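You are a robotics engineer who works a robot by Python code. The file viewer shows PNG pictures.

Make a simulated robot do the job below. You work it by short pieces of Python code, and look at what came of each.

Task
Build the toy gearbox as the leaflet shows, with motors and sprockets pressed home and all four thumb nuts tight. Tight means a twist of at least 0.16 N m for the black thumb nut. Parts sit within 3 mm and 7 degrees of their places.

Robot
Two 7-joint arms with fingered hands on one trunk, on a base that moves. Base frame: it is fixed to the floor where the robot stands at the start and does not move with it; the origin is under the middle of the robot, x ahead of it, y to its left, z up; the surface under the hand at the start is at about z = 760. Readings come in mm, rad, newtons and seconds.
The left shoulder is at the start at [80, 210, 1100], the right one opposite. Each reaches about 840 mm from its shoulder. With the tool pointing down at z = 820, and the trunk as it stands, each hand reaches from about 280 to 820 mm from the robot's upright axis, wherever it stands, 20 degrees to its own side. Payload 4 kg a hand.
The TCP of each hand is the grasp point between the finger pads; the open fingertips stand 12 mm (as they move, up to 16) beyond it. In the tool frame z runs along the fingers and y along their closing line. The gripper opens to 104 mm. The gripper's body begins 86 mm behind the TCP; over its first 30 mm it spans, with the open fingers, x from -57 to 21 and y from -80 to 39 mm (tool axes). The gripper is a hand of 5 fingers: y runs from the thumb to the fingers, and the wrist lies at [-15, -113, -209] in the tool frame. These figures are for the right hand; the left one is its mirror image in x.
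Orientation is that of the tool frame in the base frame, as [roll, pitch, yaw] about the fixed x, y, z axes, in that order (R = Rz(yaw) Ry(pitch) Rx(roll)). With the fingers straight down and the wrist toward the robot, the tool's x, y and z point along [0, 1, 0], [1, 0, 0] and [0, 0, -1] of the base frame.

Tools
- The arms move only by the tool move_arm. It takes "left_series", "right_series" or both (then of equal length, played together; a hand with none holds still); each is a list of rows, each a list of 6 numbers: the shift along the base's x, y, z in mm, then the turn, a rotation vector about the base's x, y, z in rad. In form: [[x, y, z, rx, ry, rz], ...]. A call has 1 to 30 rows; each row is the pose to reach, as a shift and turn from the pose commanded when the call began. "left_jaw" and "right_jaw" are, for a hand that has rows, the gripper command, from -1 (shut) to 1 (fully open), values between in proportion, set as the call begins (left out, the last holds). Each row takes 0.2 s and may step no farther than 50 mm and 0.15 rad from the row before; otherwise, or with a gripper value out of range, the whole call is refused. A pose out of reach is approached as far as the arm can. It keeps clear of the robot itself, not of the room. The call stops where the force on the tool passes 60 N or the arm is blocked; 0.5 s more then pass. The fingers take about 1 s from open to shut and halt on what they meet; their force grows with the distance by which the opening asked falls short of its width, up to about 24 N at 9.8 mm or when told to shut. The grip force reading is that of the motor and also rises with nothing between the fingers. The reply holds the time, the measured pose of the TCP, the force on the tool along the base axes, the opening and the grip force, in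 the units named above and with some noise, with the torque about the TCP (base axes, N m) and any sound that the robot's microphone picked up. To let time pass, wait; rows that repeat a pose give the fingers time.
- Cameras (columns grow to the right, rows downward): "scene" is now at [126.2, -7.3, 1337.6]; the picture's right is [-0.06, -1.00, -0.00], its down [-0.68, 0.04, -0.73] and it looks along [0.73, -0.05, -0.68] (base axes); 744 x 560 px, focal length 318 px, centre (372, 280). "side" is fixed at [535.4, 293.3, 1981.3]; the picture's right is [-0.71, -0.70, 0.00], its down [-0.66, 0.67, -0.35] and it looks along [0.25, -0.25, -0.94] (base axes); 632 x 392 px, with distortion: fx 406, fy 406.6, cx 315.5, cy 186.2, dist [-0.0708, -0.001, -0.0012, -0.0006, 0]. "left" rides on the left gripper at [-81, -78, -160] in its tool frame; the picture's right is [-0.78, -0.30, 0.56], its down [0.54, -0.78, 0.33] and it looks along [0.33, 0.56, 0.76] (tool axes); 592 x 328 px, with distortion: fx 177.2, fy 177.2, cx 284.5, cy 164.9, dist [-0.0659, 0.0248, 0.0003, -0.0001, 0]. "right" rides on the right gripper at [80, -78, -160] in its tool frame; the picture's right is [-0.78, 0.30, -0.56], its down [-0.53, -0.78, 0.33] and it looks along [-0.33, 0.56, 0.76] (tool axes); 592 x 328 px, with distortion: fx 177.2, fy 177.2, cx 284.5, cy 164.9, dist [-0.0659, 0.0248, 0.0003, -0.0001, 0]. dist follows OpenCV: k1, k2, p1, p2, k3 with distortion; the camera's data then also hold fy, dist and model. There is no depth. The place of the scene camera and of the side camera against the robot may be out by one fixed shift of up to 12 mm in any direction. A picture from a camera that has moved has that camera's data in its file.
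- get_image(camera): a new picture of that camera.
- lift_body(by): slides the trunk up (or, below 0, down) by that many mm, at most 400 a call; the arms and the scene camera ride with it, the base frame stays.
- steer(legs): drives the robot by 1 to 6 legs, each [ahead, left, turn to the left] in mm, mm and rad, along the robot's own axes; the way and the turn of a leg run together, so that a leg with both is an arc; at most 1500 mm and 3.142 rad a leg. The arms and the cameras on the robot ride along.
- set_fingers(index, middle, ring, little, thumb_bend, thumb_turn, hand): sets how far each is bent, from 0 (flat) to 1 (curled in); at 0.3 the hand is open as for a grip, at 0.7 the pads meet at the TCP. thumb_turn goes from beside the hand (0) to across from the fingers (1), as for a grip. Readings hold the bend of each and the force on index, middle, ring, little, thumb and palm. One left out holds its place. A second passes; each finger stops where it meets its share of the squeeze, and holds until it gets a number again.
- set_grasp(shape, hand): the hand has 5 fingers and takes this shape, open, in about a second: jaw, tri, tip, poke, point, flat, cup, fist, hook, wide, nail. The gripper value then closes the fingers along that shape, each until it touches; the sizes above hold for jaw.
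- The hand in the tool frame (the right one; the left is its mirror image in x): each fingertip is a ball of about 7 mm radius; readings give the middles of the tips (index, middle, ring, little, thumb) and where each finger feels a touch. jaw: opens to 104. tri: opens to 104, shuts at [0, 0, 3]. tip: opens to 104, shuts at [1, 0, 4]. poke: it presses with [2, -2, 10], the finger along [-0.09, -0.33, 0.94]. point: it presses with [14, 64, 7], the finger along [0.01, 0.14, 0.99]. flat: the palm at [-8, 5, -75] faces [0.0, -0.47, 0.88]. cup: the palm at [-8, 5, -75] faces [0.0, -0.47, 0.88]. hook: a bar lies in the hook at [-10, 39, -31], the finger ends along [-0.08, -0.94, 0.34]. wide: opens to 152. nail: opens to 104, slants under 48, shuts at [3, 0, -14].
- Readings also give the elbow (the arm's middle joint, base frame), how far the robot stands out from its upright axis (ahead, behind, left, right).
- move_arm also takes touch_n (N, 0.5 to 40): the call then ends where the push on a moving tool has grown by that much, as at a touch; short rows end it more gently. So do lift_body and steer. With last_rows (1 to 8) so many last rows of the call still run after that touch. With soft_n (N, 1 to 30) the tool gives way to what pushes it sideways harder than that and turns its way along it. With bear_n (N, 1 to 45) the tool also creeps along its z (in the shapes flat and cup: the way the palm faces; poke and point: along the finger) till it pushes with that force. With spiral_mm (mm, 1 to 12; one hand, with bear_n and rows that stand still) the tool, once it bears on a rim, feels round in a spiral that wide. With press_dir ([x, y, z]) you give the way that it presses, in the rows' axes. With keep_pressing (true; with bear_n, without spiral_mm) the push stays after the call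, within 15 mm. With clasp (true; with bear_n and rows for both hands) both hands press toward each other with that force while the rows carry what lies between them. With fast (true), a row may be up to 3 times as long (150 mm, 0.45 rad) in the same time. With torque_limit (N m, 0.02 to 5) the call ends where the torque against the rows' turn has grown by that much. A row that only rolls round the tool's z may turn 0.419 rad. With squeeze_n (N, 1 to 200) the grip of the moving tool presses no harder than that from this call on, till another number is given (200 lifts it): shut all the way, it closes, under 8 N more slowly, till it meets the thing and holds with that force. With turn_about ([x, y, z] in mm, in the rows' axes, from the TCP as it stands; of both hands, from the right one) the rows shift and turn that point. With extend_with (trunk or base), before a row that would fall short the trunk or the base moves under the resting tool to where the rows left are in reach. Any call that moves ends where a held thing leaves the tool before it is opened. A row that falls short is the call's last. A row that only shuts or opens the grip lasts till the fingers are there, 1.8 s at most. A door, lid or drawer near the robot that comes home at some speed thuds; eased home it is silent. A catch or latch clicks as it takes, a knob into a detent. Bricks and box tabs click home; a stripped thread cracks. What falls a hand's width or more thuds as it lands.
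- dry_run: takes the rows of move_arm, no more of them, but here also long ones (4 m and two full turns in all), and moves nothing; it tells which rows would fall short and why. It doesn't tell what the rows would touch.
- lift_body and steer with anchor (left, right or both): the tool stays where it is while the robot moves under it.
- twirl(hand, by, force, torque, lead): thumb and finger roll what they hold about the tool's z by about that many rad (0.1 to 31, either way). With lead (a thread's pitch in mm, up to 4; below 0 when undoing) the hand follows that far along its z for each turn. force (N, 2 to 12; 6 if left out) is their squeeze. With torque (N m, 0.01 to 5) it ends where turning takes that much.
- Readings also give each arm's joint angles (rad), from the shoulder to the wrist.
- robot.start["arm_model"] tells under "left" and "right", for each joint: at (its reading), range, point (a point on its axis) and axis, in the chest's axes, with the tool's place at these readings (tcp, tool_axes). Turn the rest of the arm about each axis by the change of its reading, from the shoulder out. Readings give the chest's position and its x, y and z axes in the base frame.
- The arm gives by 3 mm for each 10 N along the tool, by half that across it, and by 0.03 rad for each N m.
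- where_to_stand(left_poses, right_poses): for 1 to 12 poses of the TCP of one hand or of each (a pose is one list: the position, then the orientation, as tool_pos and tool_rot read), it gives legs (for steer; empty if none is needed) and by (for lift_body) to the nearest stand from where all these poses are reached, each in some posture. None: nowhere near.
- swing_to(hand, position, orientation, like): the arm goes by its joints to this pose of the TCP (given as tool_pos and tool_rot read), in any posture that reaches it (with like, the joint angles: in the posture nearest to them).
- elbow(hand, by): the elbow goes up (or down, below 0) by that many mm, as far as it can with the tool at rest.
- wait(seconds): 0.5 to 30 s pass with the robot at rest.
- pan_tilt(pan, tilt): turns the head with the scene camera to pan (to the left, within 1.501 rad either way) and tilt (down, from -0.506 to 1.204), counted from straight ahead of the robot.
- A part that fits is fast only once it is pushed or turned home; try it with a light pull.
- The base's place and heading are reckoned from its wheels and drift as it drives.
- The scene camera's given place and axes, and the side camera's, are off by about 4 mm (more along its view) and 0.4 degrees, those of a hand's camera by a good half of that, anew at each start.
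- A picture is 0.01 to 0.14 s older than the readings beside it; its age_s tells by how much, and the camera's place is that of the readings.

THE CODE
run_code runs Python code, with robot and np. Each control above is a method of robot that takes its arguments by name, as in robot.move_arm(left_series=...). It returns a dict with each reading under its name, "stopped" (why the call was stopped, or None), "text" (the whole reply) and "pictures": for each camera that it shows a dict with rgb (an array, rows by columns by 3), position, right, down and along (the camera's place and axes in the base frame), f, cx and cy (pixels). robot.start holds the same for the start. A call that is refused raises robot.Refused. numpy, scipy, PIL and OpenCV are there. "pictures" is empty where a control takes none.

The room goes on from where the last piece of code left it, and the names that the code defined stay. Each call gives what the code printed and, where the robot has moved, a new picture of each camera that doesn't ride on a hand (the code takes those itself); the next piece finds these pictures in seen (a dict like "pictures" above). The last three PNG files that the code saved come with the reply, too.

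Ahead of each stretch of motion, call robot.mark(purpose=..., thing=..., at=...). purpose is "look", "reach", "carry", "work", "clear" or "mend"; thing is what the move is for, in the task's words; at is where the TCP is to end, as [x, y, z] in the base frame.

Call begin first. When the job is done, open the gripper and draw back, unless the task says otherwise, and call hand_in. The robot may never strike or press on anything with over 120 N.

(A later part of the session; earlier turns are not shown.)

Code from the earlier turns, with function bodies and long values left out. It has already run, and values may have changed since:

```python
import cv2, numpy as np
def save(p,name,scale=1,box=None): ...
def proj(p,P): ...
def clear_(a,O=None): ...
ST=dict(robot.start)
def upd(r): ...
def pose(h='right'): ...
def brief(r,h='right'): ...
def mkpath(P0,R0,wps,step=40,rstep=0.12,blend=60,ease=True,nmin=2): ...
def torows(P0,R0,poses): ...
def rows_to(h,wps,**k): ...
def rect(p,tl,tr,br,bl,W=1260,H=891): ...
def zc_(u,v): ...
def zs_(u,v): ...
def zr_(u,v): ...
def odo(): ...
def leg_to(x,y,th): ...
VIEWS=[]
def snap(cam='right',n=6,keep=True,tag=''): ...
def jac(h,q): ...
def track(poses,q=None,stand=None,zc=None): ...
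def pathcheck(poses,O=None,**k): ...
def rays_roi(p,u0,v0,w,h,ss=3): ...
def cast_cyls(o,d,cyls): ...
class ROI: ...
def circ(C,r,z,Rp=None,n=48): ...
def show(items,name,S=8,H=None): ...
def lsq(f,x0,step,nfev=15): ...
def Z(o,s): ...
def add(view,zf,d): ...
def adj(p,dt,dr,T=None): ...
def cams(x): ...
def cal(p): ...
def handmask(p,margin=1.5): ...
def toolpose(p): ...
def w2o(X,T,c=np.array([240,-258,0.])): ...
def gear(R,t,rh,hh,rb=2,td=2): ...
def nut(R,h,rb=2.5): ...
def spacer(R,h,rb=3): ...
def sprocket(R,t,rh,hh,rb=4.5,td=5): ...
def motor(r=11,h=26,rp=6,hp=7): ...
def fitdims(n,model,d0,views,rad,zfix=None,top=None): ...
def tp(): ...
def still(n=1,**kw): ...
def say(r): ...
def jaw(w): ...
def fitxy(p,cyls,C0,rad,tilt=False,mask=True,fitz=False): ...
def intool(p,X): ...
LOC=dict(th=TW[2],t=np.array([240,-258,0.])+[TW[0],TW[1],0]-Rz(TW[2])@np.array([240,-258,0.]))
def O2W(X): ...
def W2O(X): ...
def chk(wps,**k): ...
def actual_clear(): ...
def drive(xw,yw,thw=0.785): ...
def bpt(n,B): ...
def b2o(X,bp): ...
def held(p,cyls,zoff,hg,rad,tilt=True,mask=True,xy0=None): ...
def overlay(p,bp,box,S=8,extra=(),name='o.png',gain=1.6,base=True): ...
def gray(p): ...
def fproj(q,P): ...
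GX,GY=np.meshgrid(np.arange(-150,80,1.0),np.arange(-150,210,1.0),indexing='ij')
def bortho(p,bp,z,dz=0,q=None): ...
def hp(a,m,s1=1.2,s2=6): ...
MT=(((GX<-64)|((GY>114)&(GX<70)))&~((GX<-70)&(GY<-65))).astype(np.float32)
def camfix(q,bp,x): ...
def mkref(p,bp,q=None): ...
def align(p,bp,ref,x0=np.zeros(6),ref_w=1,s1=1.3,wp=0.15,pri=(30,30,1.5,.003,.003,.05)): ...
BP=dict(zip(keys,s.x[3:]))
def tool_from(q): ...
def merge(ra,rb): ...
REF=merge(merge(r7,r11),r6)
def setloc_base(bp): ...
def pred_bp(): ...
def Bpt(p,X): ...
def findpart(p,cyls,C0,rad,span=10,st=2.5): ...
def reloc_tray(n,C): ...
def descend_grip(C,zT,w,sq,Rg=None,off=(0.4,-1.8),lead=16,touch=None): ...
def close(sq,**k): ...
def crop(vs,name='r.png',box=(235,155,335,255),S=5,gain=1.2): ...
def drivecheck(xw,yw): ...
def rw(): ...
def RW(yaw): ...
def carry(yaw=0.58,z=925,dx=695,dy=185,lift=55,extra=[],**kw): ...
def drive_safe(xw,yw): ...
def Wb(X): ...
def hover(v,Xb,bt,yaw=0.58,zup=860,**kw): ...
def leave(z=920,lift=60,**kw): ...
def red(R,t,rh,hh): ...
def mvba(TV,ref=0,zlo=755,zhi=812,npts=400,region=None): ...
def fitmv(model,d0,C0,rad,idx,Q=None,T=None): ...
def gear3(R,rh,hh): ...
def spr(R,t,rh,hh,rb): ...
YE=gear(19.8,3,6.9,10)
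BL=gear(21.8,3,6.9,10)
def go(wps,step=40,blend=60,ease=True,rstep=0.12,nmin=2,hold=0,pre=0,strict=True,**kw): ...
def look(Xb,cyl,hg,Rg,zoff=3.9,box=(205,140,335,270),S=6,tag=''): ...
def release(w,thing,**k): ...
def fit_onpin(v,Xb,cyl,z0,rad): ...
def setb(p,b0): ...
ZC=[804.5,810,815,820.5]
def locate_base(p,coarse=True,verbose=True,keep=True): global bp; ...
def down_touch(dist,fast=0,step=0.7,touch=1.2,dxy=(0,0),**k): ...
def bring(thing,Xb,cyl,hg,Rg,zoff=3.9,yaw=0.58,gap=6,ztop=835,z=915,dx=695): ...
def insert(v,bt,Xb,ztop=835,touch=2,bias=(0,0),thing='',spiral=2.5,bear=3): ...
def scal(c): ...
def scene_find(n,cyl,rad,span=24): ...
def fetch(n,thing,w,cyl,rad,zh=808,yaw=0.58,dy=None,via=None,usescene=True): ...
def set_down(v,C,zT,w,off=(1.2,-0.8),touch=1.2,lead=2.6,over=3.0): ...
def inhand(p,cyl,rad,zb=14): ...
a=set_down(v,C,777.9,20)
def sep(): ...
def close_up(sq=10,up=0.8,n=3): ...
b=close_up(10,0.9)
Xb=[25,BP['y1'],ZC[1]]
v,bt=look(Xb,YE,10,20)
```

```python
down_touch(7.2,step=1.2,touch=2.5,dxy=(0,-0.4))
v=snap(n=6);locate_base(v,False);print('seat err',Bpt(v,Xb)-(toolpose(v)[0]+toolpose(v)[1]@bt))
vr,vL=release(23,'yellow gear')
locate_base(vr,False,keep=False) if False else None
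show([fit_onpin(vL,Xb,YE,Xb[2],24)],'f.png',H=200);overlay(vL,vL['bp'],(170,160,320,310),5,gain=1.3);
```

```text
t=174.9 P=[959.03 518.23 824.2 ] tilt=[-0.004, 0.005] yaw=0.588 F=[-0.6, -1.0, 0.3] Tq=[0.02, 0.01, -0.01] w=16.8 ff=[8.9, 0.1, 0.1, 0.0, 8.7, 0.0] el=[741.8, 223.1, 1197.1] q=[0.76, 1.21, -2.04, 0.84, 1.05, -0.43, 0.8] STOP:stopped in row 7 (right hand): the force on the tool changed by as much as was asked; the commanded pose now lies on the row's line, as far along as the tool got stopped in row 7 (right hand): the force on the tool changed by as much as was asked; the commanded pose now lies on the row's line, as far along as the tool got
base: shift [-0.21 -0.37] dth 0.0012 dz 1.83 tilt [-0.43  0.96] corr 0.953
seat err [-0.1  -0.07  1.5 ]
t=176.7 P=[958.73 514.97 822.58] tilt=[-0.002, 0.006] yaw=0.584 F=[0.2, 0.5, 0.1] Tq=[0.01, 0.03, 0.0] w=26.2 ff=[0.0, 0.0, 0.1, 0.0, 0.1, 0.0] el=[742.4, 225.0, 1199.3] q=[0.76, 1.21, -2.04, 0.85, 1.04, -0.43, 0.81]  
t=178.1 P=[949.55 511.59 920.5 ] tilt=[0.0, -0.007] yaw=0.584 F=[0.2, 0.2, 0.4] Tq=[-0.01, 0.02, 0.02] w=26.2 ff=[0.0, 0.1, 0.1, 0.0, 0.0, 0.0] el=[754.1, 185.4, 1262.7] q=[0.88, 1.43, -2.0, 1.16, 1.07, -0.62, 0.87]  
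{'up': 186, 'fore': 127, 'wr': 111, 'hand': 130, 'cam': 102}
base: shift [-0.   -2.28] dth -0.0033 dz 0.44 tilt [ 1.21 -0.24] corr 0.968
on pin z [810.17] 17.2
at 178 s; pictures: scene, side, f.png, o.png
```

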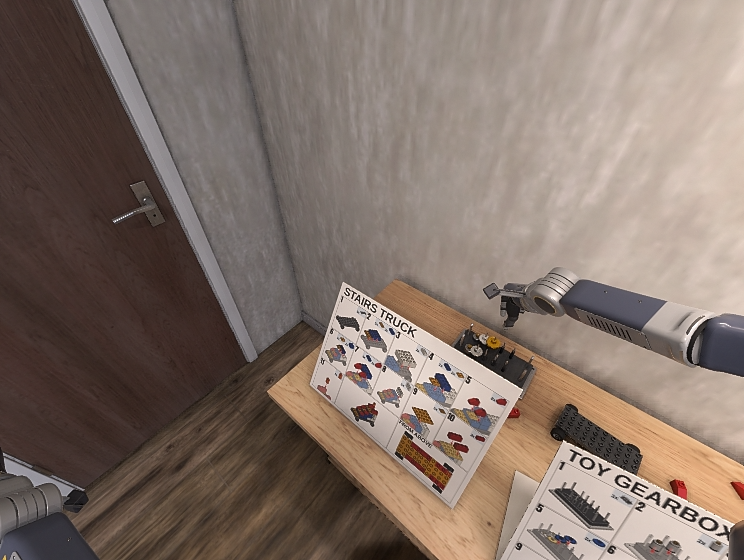

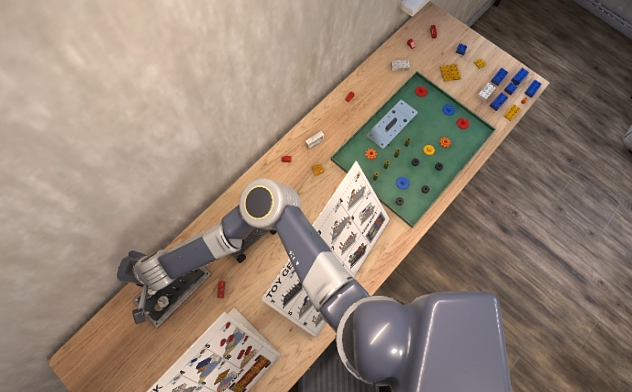

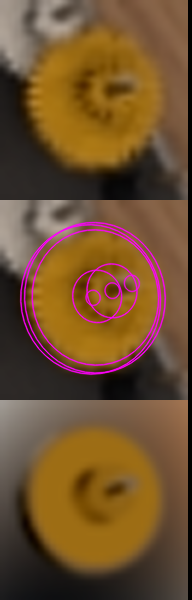

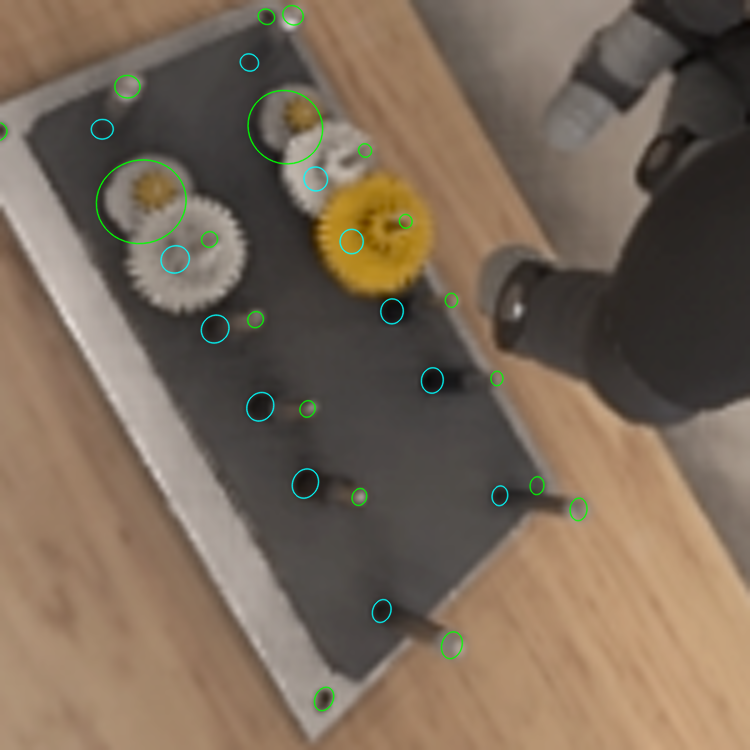

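```python
v,C,it=fetch('y2','yellow gear',24,YE,25)
a=set_down(v,C,777.7,20.3);t=inhand(a,YE,24)
ok=abs(toolpose(a)[0][2]-777.6)<2 and abs(t[0]-1.2)<2
if ok: b=close_up(10,0.3,2);inhand(b,YE,24);crop([a,b])
else: crop([a])
```

```text
drive clearance (np.float64(59.3807443220593), 'cam')
leg [-602.53 -580.69    0.  ] odo [256.7, -497.0, 0.805] world [ 255.67 -491.95] 0.804 None
t=183.0 P=[ 948.27 -305.97  921.22] tilt=[-0.001, -0.007] yaw=0.597 F=[0.7, -0.4, -0.9] Tq=[0.0, 0.01, 0.03] w=26.2 ff=[0.1, 0.0, 0.0, 0.0, 0.0, 0.0] el=[756.5, -627.8, 1260.3] q=[0.88, 1.43, -2.0, 1.17, 1.07, -0.62, 0.87]  
scene: shift [3.59 4.09] 11.6
minclear 197 cam row 1/11; end q [ 1.21  0.96 -2.4   1.82 -0.06 -1.07  1.69] elbow [ 690.57 -699.42 1137.22]
t=185.6 P=[ 669.6  -368.14  807.38] tilt=[0.002, -0.004] yaw=0.576 F=[0.5, -0.7, -0.2] Tq=[0.0, 0.03, -0.01] w=24.3 ff=[0.0, 0.0, 0.0, 0.0, 0.0, 0.0] el=[692.7, -699.0, 1134.5] q=[1.19, 0.96, -2.4, 1.82, -0.06, -1.09, 1.7]  
hand: [ 671.98 -369.82  763.7 ] vs expected [-0.12 -0.06] 7.3
t=188.3 P=[ 673.35 -372.12  778.57] tilt=[0.001, -0.006] yaw=0.578 F=[-0.4, 0.3, -0.2] Tq=[0.01, -0.02, 0.02] w=18.7 ff=[0.1, 0.1, 0.1, 0.0, 0.1, 0.1] el=[686.2, -694.6, 1124.9] q=[1.18, 0.92, -2.42, 1.72, -0.11, -1.03, 1.73] STOP:stopped in row 11 (right hand): the force on the tool changed by as much as was asked; the commanded pose now lies on the row's line, as far along as the tool got stopped in row 11 (right hand): the force on the tool changed by as much as was asked; the commanded pose now lies on the row's line, as far along as the tool got
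[0.0, 17.1, 4.0] [-0.4, -18.4, 2.4]
part in tool [ 1.66 -1.63 13.99] 8.3
t=190.1 P=[ 673.84 -371.6   778.88] tilt=[0.002, -0.005] yaw=0.578 F=[-0.1, -0.8, 3.1] Tq=[0.0, 0.0, 0.0] w=11.5 ff=[10.1, 0.0, 0.0, 0.0, 9.8, 0.0] el=[686.9, -694.3, 1124.6] q=[1.18, 0.92, -2.42, 1.72, -0.11, -1.02, 1.73]  
[2.1, 12.7, 4.9] [-0.4, -18.4, 2.4] sep 31.1
part in tool [ 2.61 -2.91 13.99] 7.7
at 190 s; pictures: scene, side, r.png
```

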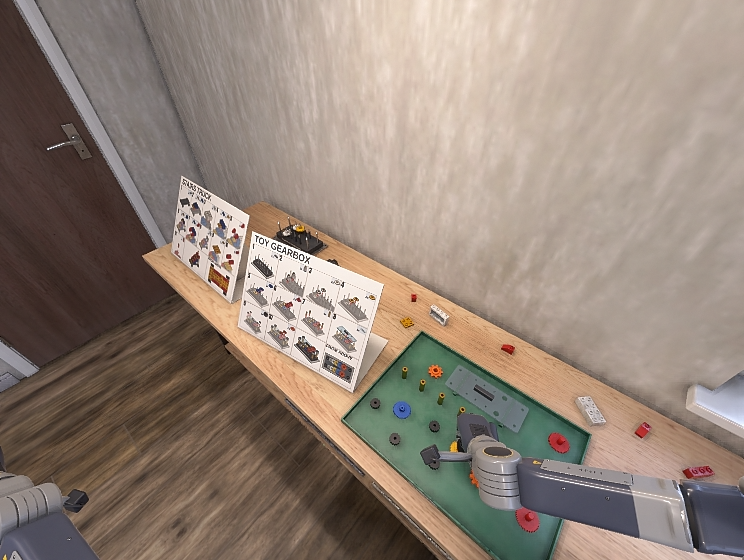

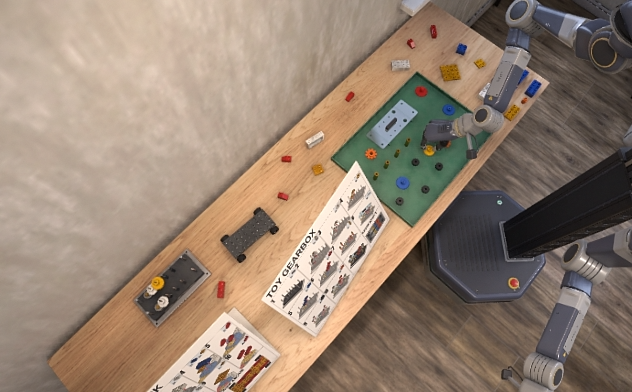

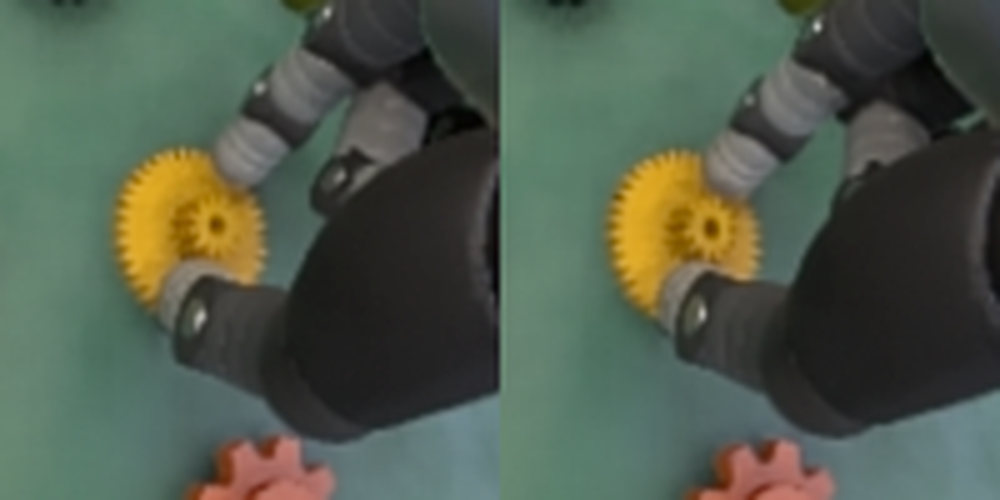

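```python
Xb=[-25,BP['y1'],ZC[1]]
v,bt=bring('yellow gear',Xb,YE,10,20,zoff=3.9);crop([b,VIEWS[-2],v],gain=1.4);print(ST['right_fingertips'])
```

```text
minclear 201 cam row 8/11; end q [ 0.88  1.44 -2.05  1.14  1.1  -0.57  0.89] elbow [ 756.02 -628.14 1265.94]
t=193.2 P=[ 951.45 -311.87  914.71] tilt=[-0.001, 0.004] yaw=0.579 F=[0.0, 0.6, -0.2] Tq=[-0.03, 0.03, 0.01] w=11.4 ff=[8.9, 0.1, 0.1, 0.0, 9.0, 0.1] el=[758.2, -633.2, 1268.5] q=[0.88, 1.44, -2.05, 1.15, 1.07, -0.57, 0.91]  
[2.1, 12.7, 4.9] [-0.4, -18.4, 2.4]
drive clearance (np.float64(61.19532600518437), 'cam')
leg [591.15 590.42  -0.02] odo [267.5, 336.9, 0.78] world [263.61 337.91] 0.779 None
t=198.1 P=[963.75 507.17 912.74] tilt=[0.001, 0.007] yaw=0.551 F=[-0.4, 0.2, -0.8] Tq=[-0.01, 0.02, 0.03] w=11.4 ff=[8.8, 0.0, 0.0, 0.1, 8.9, 0.0] el=[760.5, 191.5, 1265.9] q=[0.88, 1.44, -2.05, 1.15, 1.07, -0.57, 0.91]  
base: shift [-10.77   7.43] dth 0.0068 dz -0.31 tilt [ 2.33 -0.43] corr 0.957
held: grip pt tool [ 3.76 -3.33  3.91] tips mid [ 0.85 -2.85  3.65] bottom tool [ 3.7  -3.37 13.91] axis world [0.0, 0.0] rms 8.4
minclear 47 wr row 5/6; end q [ 0.87  1.28 -2.08  1.21  0.73 -0.59  1.17] elbow [ 752.7   202.2  1221.91]
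t=199.6 P=[905.33 524.54 855.91] tilt=[0.002, -0.0] yaw=0.588 F=[0.5, -0.4, 0.0] Tq=[0.0, -0.01, -0.01] w=11.4 ff=[8.8, 0.0, 0.0, 0.0, 9.0, 0.0] el=[754.1, 199.2, 1219.8] q=[0.86, 1.28, -2.07, 1.23, 0.72, -0.6, 1.18]  
{'up': 149, 'fore': 62, 'wr': 45, 'hand': 65, 'cam': 51}
base: shift [0.94 0.04] dth -0.0009 dz 0.63 tilt [ 0.57 -0.74] corr 0.924
held: grip pt tool [ 3.17 -3.53  3.9 ] tips mid [ 0.85 -2.85  3.65] bottom tool [ 3.18 -3.54 13.9 ] axis world [0.0, 0.0] rms 13.7
target - part [-0.19  1.01 -6.39]
[[2.1, 12.7, 4.9], [-8.5, -2.7, -58.4], [-24.8, -5.0, -65.3], [-36.3, -5.2, -69.5], [-0.4, -18.4, 2.4]]
at 200 s; pictures: scene, side, o.png, r.png
```

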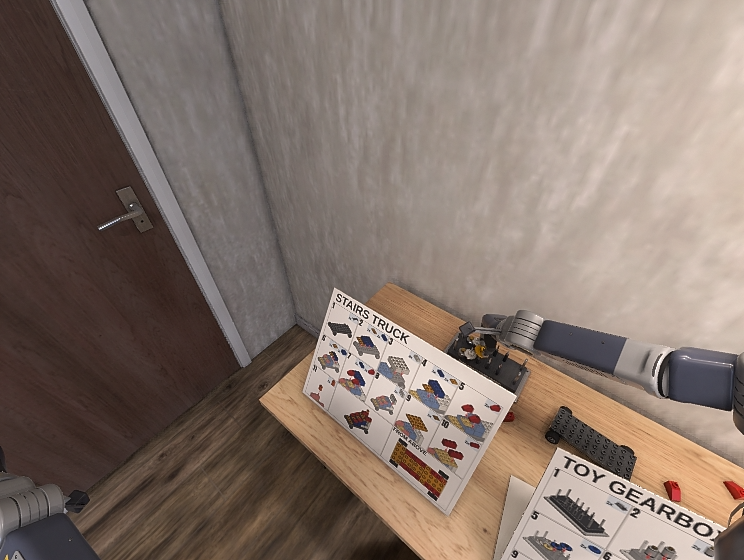

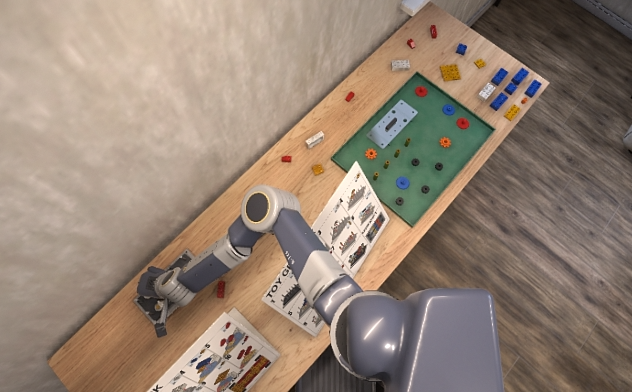

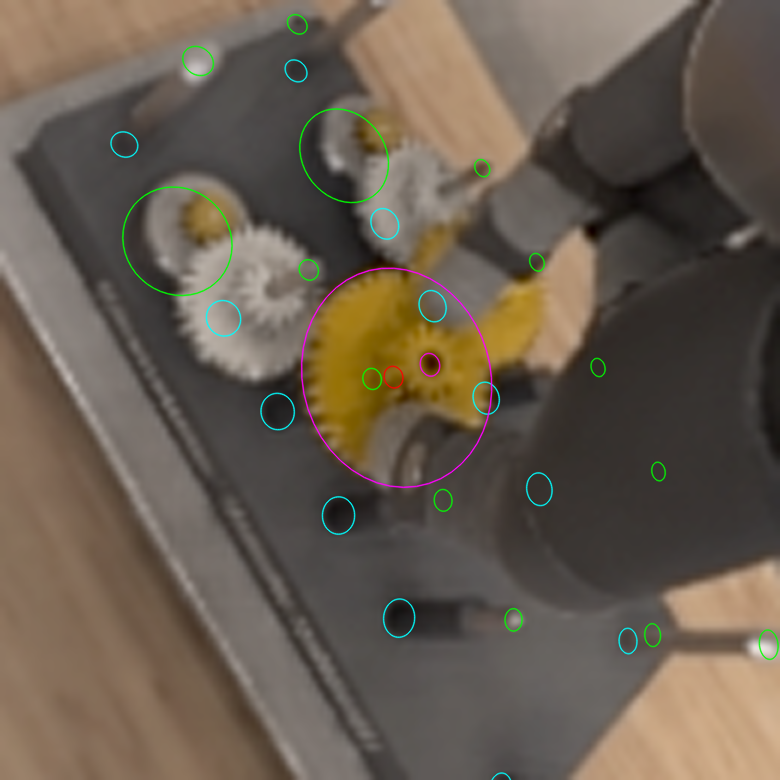

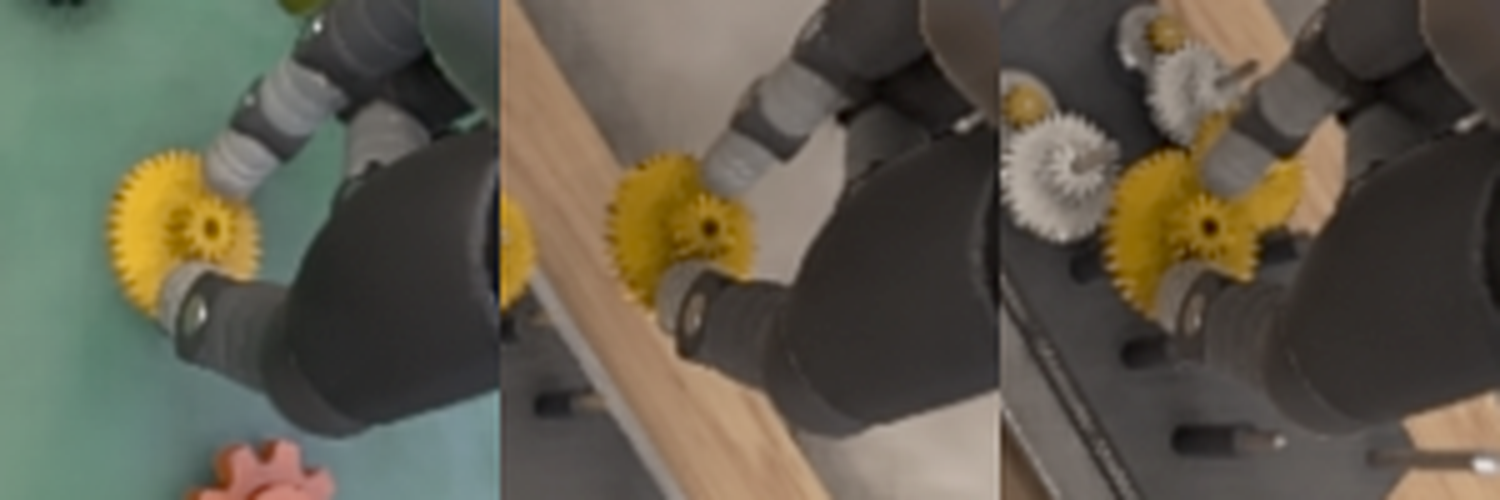

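```python
def place(v,bt,Xb,cyl,Rg,thing,wopen,touch=3,ztop=835,**k):
    e=insert(v,bt,Xb,thing=thing,touch=touch,ztop=ztop);print(actual_clear())
    v=snap(n=6,tag='seated');locate_base(v,False);se=Bpt(v,Xb)-(toolpose(v)[0]+toolpose(v)[1]@bt);print('seat err',se)
    if se[2]<-2.2: overlay(v,v['bp'],(205,140,335,270),6,gain=1.5);print('NOT SEATED');return None
    vr,vL=release(wopen,thing,**k)
    it=fit_onpin(vL,Xb,cyl,Xb[2],Rg+4);uv=proj(cal(vL),Bpt(vL,[0,0,805]))[0].astype(int);u0=max(0,uv[0]-75);v0=min(max(0,uv[1]-80),328-160)
    overlay(vL,vL['bp'],(u0,v0,u0+150,v0+160),5,gain=1.3);return vL
def drive(xw,yw,thw=0.785):
    P=W2O([xw-7,yw,0]);th=thw-LOC['th']
    if abs(th-odo()[2])<0.015: th=odo()[2]
    lg=leg_to(P[0],P[1],th);r=robot.steer(legs=[lg]);upd(r);print('leg',np.round(lg,3),'world',O2W(np.r_[odo()[:2],0])[:2],round(odo()[2]+LOC['th'],3),r['stopped']);return r
vL=place(v,bt,Xb,YE,20,'yellow gear',24)
```

```text
t=203.7 P=[905.37 524.88 824.43] tilt=[0.002, 0.0] yaw=0.588 F=[0.3, -0.3, -0.1] Tq=[0.0, 0.02, 0.0] w=11.5 ff=[9.5, 0.1, 0.0, 0.0, 9.0, 0.1] el=[748.5, 205.1, 1199.8] q=[0.84, 1.2, -2.07, 1.13, 0.66, -0.56, 1.18] STOP:stopped in row 18 (right hand): the force on the tool changed by as much as was asked; the commanded pose now lies on the row's line, as far along as the tool got stopped in row 18 (right hand): the force on the tool changed by as much as was asked; the commanded pose now lies on the row's line, as far along as the tool got
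depth below tip 25.1 of 25
{'up': 124, 'fore': 49, 'wr': 37, 'hand': 57, 'cam': 60}
base: shift [ 0.1  -0.44] dth 0.0002 dz 0.24 tilt [ 1.1  -0.47] corr 0.92
seat err [-0.12  0.23 -0.3 ]
t=204.7 P=[905.49 525.   824.55] tilt=[0.002, 0.0] yaw=0.588 F=[0.6, -0.2, 0.5] Tq=[0.0, -0.01, 0.04] w=26.8 ff=[0.0, 0.0, 0.1, 0.1, 0.0, 0.0] el=[748.5, 205.1, 1199.8] q=[0.84, 1.2, -2.07, 1.13, 0.66, -0.56, 1.18]  
t=206.4 P=[934.34 529.09 920.91] tilt=[0.002, 0.0] yaw=0.588 F=[0.1, -0.3, -0.8] Tq=[0.0, -0.02, 0.02] w=27.2 ff=[0.0, 0.1, 0.0, 0.1, 0.1, 0.0] el=[758.0, 195.6, 1261.0] q=[0.87, 1.42, -2.0, 1.24, 0.96, -0.64, 0.98]  
{'up': 188, 'fore': 122, 'wr': 105, 'hand': 124, 'cam': 95}
base: shift [-1.2   1.82] dth 0.0006 dz 1.61 tilt [ 1.34 -1.56] corr 0.96
on pin z [809.82] 18.0
at 206 s; pictures: scene, side, o.png
```

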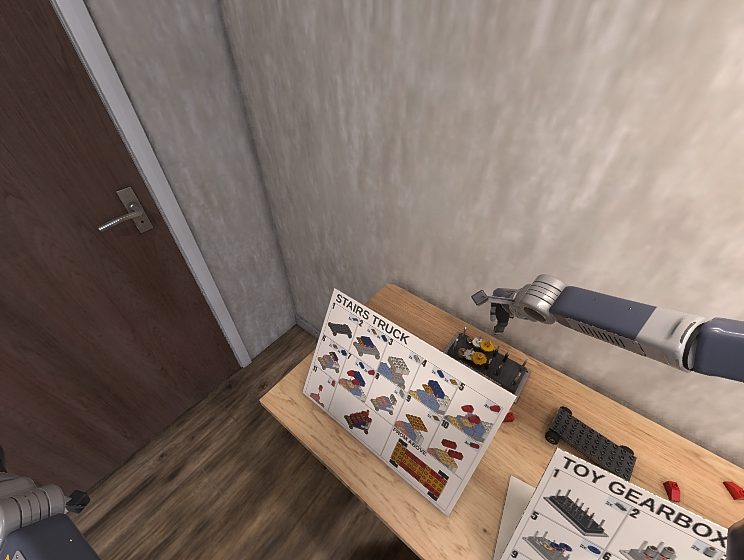

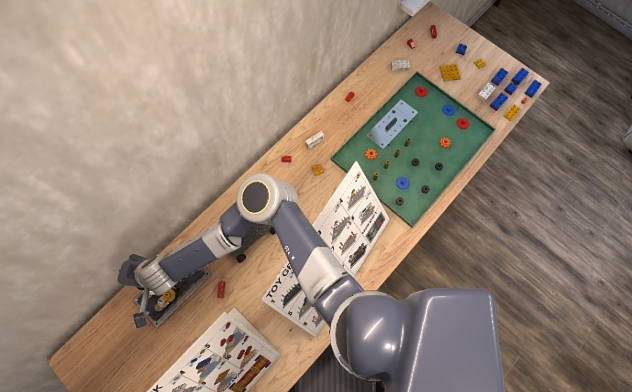

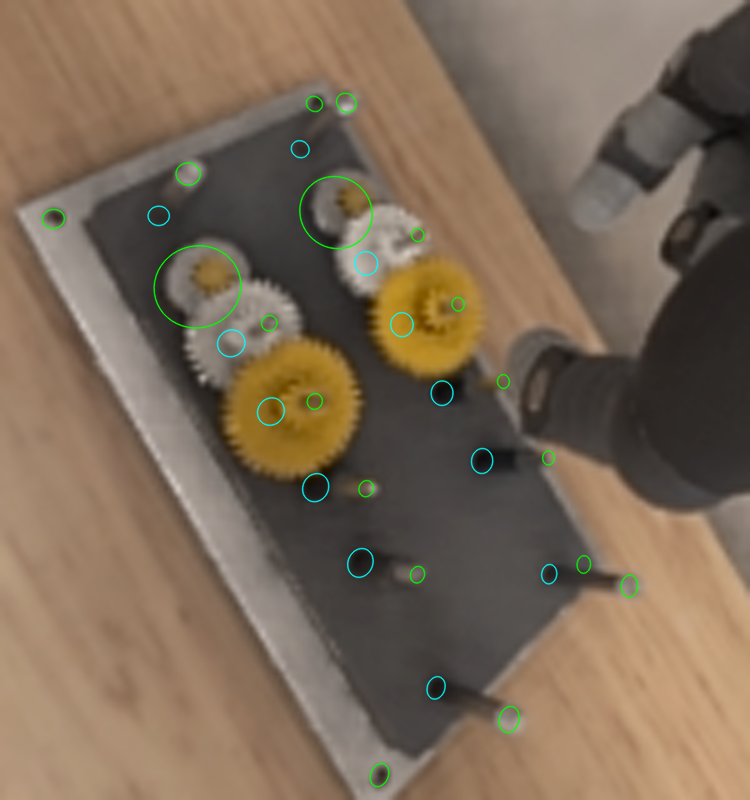

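```python
v,C,it=fetch('b1','blue gear',30,BL,27)
a=set_down(v,C,777.7,25.5);t=inhand(a,BL,26)
ok=abs(toolpose(a)[0][2]-777.8)<2 and abs(t[0]-1.2)<2
if ok: b=close_up(10,0.3,2);inhand(b,BL,26);crop([a,b])
else: crop([a])
```

```text
drive clearance (np.float64(41.5029297572287), 'cam')
leg [-513.23 -471.56    0.  ] world [ 228.59 -354.34] 0.776 None
t=210.3 P=[ 901.81 -156.7   919.4 ] tilt=[0.001, -0.001] yaw=0.599 F=[0.1, 0.4, 0.0] Tq=[-0.01, -0.01, 0.02] w=27.2 ff=[0.0, 0.1, 0.0, 0.0, 0.0, 0.0] el=[728.4, -492.4, 1262.4] q=[0.87, 1.42, -2.0, 1.24, 0.96, -0.64, 0.98]  
scene: shift [3.8 1.1] 8.3
minclear 62 cam row 0/10; end q [ 1.13  0.97 -2.35  1.76 -0.01 -1.03  1.67] elbow [ 669.19 -544.11 1142.04]
t=212.8 P=[ 659.14 -212.62  806.08] tilt=[0.007, 0.002] yaw=0.587 F=[-0.5, 0.3, 0.5] Tq=[0.01, 0.01, -0.04] w=31.7 ff=[0.0, 0.0, 0.1, 0.0, 0.1, 0.0] el=[670.9, -542.7, 1138.3] q=[1.12, 0.96, -2.35, 1.76, -0.03, -1.04, 1.68]  
hand: [ 659.2  -214.28  763.7 ] vs expected [ 0.13 -1.59] 5.8
t=216.0 P=[ 659.14 -214.49  777.5 ] tilt=[0.005, 0.0] yaw=0.587 F=[-0.1, -0.3, 1.5] Tq=[-0.01, 0.0, -0.02] w=25.4 ff=[0.3, 0.0, 0.0, 0.1, 1.2, 0.0] el=[661.8, -541.5, 1124.2] q=[1.12, 0.91, -2.38, 1.67, -0.08, -0.99, 1.71] STOP:stopped in row 13 (right hand): the force on the tool changed by as much as was asked; the commanded pose now lies on the row's line, as far along as the tool got stopped in row 13 (right hand): the force on the tool changed by as much as was asked; the commanded pose now lies on the row's line, as far along as the tool got
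[-0.3, 19.9, 4.9] [-0.6, -21.5, 2.8]
part in tool [ 1.38  0.36 14.  ] 7.7
t=216.9 P=[ 658.91 -214.46  777.57] tilt=[0.004, 0.001] yaw=0.587 F=[0.8, 0.1, 1.1] Tq=[0.02, -0.02, 0.01] w=22.1 ff=[8.5, 0.0, 0.0, 0.0, 8.0, 0.0] el=[661.8, -541.5, 1124.2] q=[1.13, 0.91, -2.38, 1.67, -0.08, -0.99, 1.71]  
[-0.1, 17.4, 4.1] [-0.5, -20.7, 2.9] sep 38.1
part in tool [ 1.69 -1.41 13.99] 7.2
at 217 s; pictures: scene, side, r.png
```

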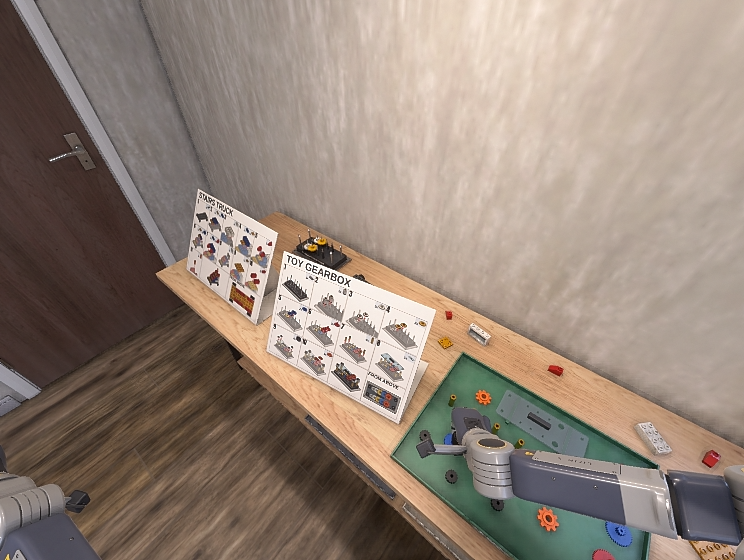

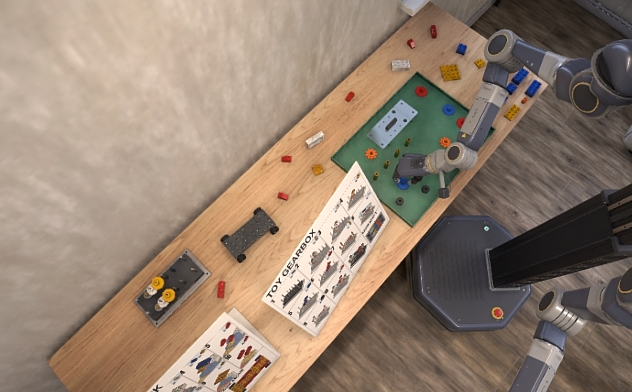

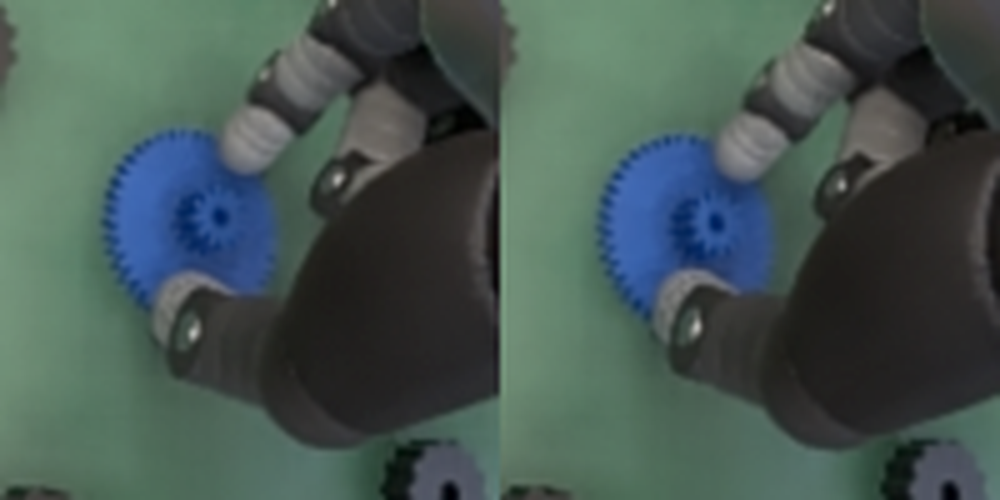

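```python
def run_place(thing,Xb,cyl,Rg,wopen,hg=10,**k):
    v,bt=bring(thing,Xb,cyl,hg,Rg,**k);P,R=toolpose(v);err=Bpt(v,[Xb[0],Xb[1],835])-(P+R@bt);mid=(v['tips'][0]+v['tips'][4])/2
    import shutil;shutil.copy('o.png','h.png')
    if np.abs(err[:2]).max()<3.5 and np.abs(bt[:2]-mid[:2]-[1.7,-1]).max()<2.2: return place(v,bt,Xb,cyl,Rg,thing,wopen),v,bt
    print('CHECK');return None,v,bt
Xb=[25,BP['y2'],ZC[2]];vL,v,bt=run_place('blue gear',Xb,BL,22,29)
```

```text
minclear 62 cam row 8/11; end q [ 0.85  1.42 -2.04  1.13  1.08 -0.58  0.89] elbow [ 729.83 -480.63 1264.53]
t=219.9 P=[ 924.09 -161.65  915.87] tilt=[0.0, -0.003] yaw=0.586 F=[-0.1, -0.1, -0.2] Tq=[-0.02, 0.01, 0.03] w=22.0 ff=[7.8, 0.0, 0.0, 0.0, 7.9, 0.0] el=[731.4, -486.7, 1261.9] q=[0.86, 1.42, -2.01, 1.15, 1.06, -0.6, 0.89]  
[-0.1, 17.4, 4.1] [-0.5, -20.7, 2.9]
drive clearance (np.float64(45.739326749776666), 'cam')
leg [476.97 467.37   0.  ] world [239.58 296.08] 0.76 None
t=224.2 P=[934.62 480.34 915.94] tilt=[0.001, 0.002] yaw=0.575 F=[-0.8, 0.1, -0.1] Tq=[0.02, -0.01, 0.0] w=22.0 ff=[7.9, 0.0, 0.0, 0.1, 8.0, 0.1] el=[738.5, 155.8, 1259.8] q=[0.86, 1.42, -2.01, 1.15, 1.06, -0.6, 0.89]  
base: shift [-3.01  4.61] dth 0.0061 dz 0.2 tilt [ 0.38 -1.41] corr 0.95
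held: grip pt tool [ 2.5  -2.09  3.9 ] tips mid [-0.3  -1.65  3.5 ] bottom tool [ 2.49 -2.11 13.9 ] axis world [0.0, 0.0] rms 6.6
minclear 93 wr row 2/5; end q [ 0.68  1.26 -2.    0.8   1.18 -0.48  0.69] elbow [ 730.78  208.45 1214.17]
t=226.0 P=[954.28 504.82 855.45] tilt=[0.002, 0.003] yaw=0.590 F=[0.4, 0.0, -0.3] Tq=[-0.01, 0.02, -0.01] w=22.0 ff=[7.9, 0.1, 0.0, 0.1, 7.9, 0.0] el=[731.4, 204.5, 1215.8] q=[0.7, 1.27, -2.01, 0.84, 1.14, -0.48, 0.74]  
{'up': 138, 'fore': 100, 'wr': 91, 'hand': 111, 'cam': 101}
base: shift [ 0.86 -0.99] dth -0.0025 dz 0.98 tilt [-3.37 -1.22] corr 0.951
held: grip pt tool [ 2.75 -2.28  3.9 ] tips mid [-0.3  -1.65  3.5 ] bottom tool [ 2.73 -2.31 13.9 ] axis world [0.0, 0.0] rms 8.9
target - part [ 1.11 -0.17 -5.48]
t=230.3 P=[956.04 505.16 828.02] tilt=[0.001, 0.004] yaw=0.590 F=[0.1, -0.9, -0.5] Tq=[0.01, 0.02, -0.03] w=22.0 ff=[7.6, 0.0, 0.0, 0.0, 8.3, 0.0] el=[726.5, 211.8, 1194.6] q=[0.66, 1.2, -1.99, 0.74, 1.16, -0.44, 0.68] STOP:stopped in row 18 (right hand): the force on the tool changed by as much as was asked; the commanded pose now lies on the row's line, as far along as the tool got stopped in row 18 (right hand): the force on the tool changed by as much as was asked; the commanded pose now lies on the row's line, as far along as the tool got
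depth below tip 21.9 of 20
{'up': 118, 'fore': 89, 'wr': 88, 'hand': 108, 'cam': 107}
base: shift [0.22 0.88] dth 0.0002 dz 0.31 tilt [-4.55 -2.01] corr 0.904
seat err [-0.39  0.31  1.3 ]
t=231.4 P=[956.44 505.1  827.98] tilt=[0.002, 0.004] yaw=0.590 F=[0.0, -0.5, -0.3] Tq=[-0.01, -0.01, 0.05] w=30.8 ff=[0.1, 0.0, 0.0, 0.1, 0.0, 0.0] el=[726.5, 211.8, 1194.6] q=[0.66, 1.2, -1.99, 0.74, 1.16, -0.43, 0.68]  
t=232.8 P=[930.12 492.19 918.79] tilt=[-0.002, 0.001] yaw=0.592 F=[-0.8, 0.4, 0.1] Tq=[-0.01, 0.01, 0.01] w=31.0 ff=[0.0, 0.0, 0.1, 0.1, 0.0, 0.1] el=[737.2, 163.8, 1253.9] q=[0.84, 1.41, -1.97, 1.14, 1.06, -0.62, 0.87]  
{'up': 178, 'fore': 117, 'wr': 100, 'hand': 119, 'cam': 91}
base: shift [-0.89  0.07] dth 0.0019 dz -0.34 tilt [ 1.14 -1.03] corr 0.951
on pin z [814.35] 13.4
at 233 s; pictures: scene, side, h.png, o.png
```

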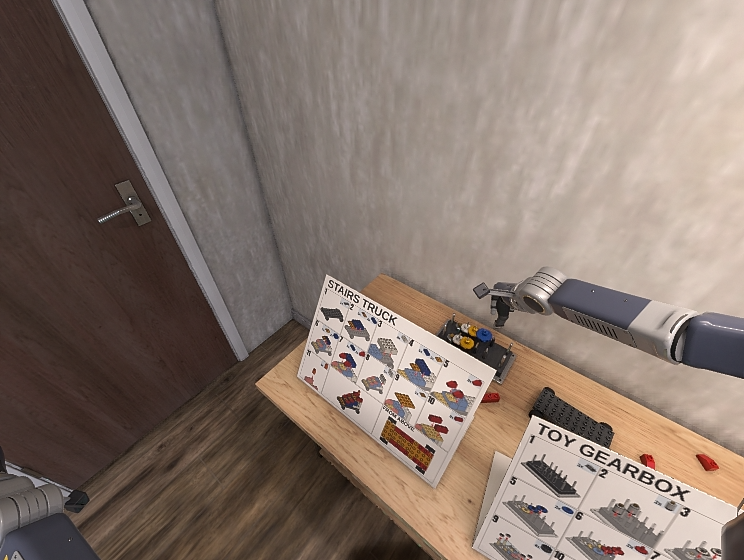

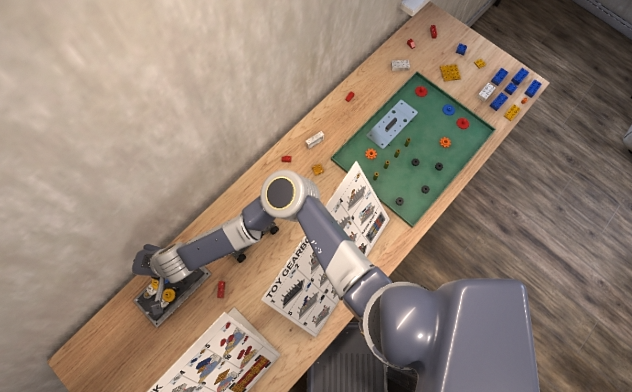

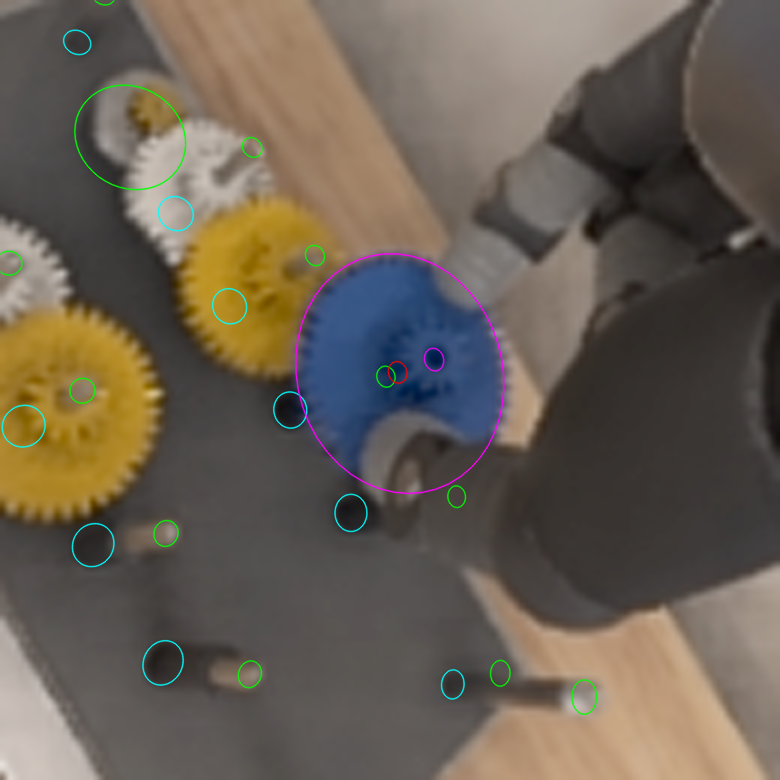

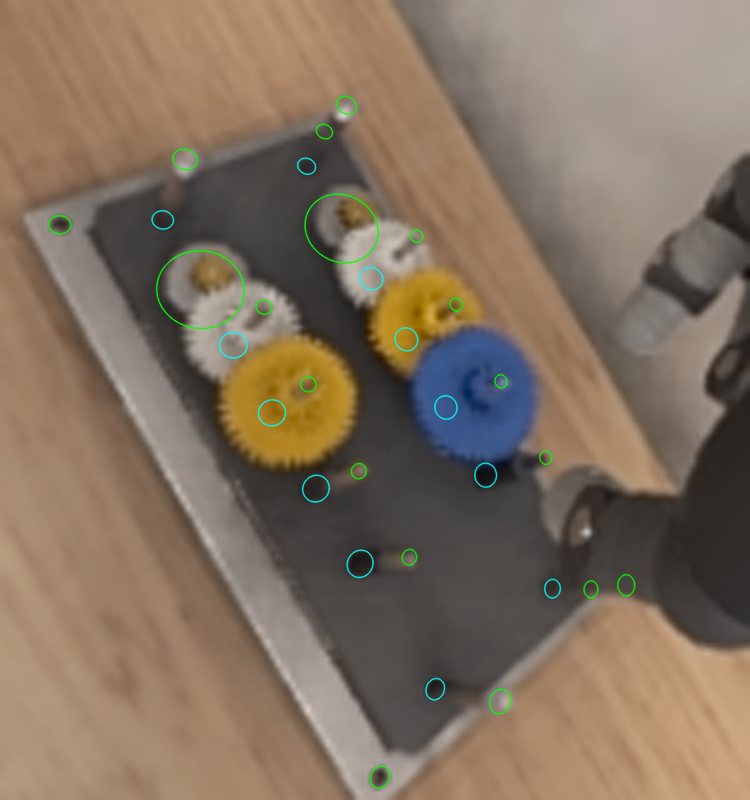

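```python
ZC=[804.5,809.5,814.3,819.3]
def corrected(p): return camfix(cal(p),p['bp'],p['bx'])
rL=mkref(vL,vL['bp'],corrected(vL))
sel=(GY<-40).astype(np.float32);rL2=dict(a=rL['a'],m=rL['m']*sel,b=rL['b'],mb=rL['mb']*sel)
REF0=REF;REF=merge(rL2,REF0);MT=np.maximum(MT,((GY<-122)&(GX>-68)&(GX<70)).astype(np.float32))
save(np.clip(128+1500*hp(REF['a'],REF['m']*MT),0,255).astype(np.uint8)[::-1,::-1],'m.png',2)
v,C,it=fetch('b2','blue gear',30,BL,27)
a=set_down(v,C,777.7,25.5);t=inhand(a,BL,26)
ok=abs(toolpose(a)[0][2]-777.8)<2 and abs(t[0]-1.2)<2
if ok: b=close_up(10,0.3,2);inhand(b,BL,26);crop([a,b])
else: crop([a])
```

```text
drive clearance (np.float64(58.29444839175059), 'cam')
leg [-671.13 -684.07    0.03] world [ 210.01 -659.42] 0.788 None
t=238.2 P=[ 906.13 -439.31  919.32] tilt=[-0.003, -0.0] yaw=0.620 F=[0.8, -0.3, -0.7] Tq=[0.0, 0.03, 0.02] w=31.0 ff=[0.0, 0.0, 0.1, 0.0, 0.0, 0.0] el=[725.0, -771.4, 1253.7] q=[0.84, 1.41, -1.97, 1.14, 1.06, -0.63, 0.86]  
scene: shift [ -2.35 -16.55] 7.4
minclear 322 cam row 0/9; end q [ 1.29  1.04 -2.28  1.69  0.09 -0.83  1.47] elbow [ 654.   -881.72 1155.49]
t=241.0 P=[ 718.74 -540.74  807.69] tilt=[0.001, 0.003] yaw=0.592 F=[-0.6, 0.0, -0.6] Tq=[0.01, 0.04, -0.01] w=32.4 ff=[0.0, 0.0, 0.1, 0.0, 0.0, 0.0] el=[650.0, -880.5, 1152.7] q=[1.3, 1.03, -2.28, 1.69, 0.08, -0.83, 1.47]  
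hand: [ 720.39 -541.77  763.7 ] vs expected [ 2.72 -2.02] 5.4
t=243.7 P=[ 721.67 -541.95  780.  ] tilt=[-0.001, 0.004] yaw=0.591 F=[0.4, 0.0, -0.7] Tq=[0.02, -0.05, 0.01] w=24.0 ff=[0.0, 0.0, 0.0, 0.1, 0.0, 0.1] el=[647.9, -881.3, 1140.6] q=[1.29, 0.99, -2.3, 1.6, 0.03, -0.77, 1.5] STOP:stopped in row 11 (right hand): the force on the tool changed by as much as was asked; the commanded pose now lies on the row's line, as far along as the tool got stopped in row 11 (right hand): the force on the tool changed by as much as was asked; the commanded pose now lies on the row's line, as far along as the tool got
[0.3, 19.9, 3.9] [-0.6, -21.3, 3.0]
part in tool [ 2.47 -2.65 14.01] 6.8
at 244 s; pictures: scene, side, m.png, r.png
```

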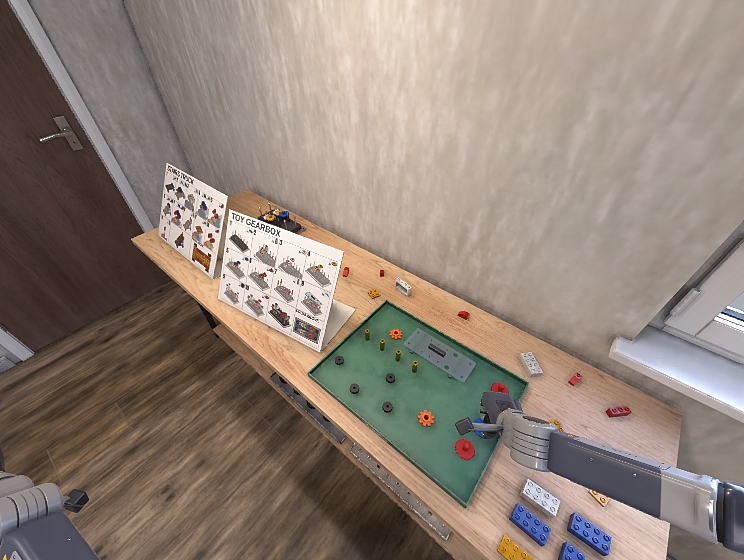

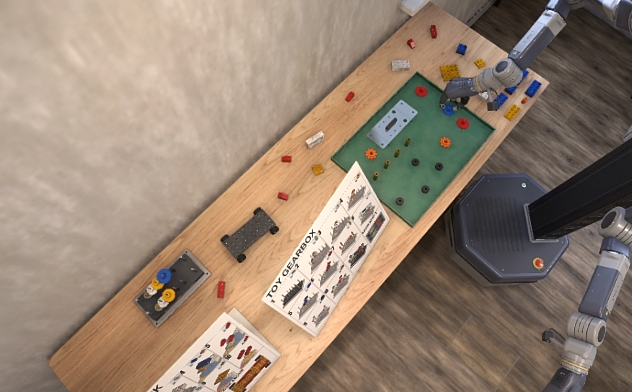

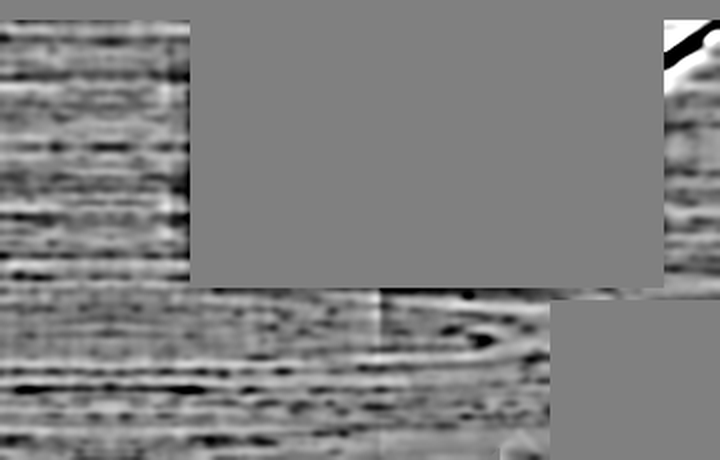

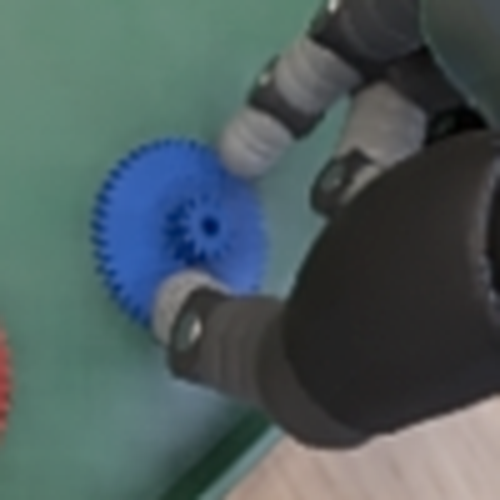

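```python
MT[(GY<-120)&(GX>22)]=0;MT[(GY>-50)&(GY<-34)]=0
down_touch(4.9,step=0.7,touch=1.5);print(ST['right_fingertips'][0],ST['right_fingertips'][4]);a=snap(n=6);t=inhand(a,BL,26)
ok=abs(toolpose(a)[0][2]-777.8)<1.5 and abs(t[0]-1.2)<2
if ok: b=close_up(10,0.3,2);inhand(b,BL,26);crop([a,b])
else: crop([a])
```

```text
t=244.9 P=[ 721.47 -542.05  779.81] tilt=[-0.001, 0.004] yaw=0.591 F=[1.5, -0.1, 0.1] Tq=[0.03, -0.02, 0.02] w=24.0 ff=[0.0, 0.0, 0.1, 0.0, 0.1, 0.0] el=[648.3, -880.8, 1138.9] q=[1.29, 0.98, -2.3, 1.6, 0.03, -0.77, 1.5] STOP:stopped in row 4 (right hand): the force on the tool changed by as much as was asked; the commanded pose now lies on the row's line, as far along as the tool got stopped in row 4 (right hand): the force on the tool changed by as much as was asked; the commanded pose now lies on the row's line, as far along as the tool got
[0.3, 19.9, 3.9] [-0.6, -21.3, 3.0]
part in tool [ 2.39 -2.54 14.01] 6.5
at 245 s; pictures: scene, side, r.png
```

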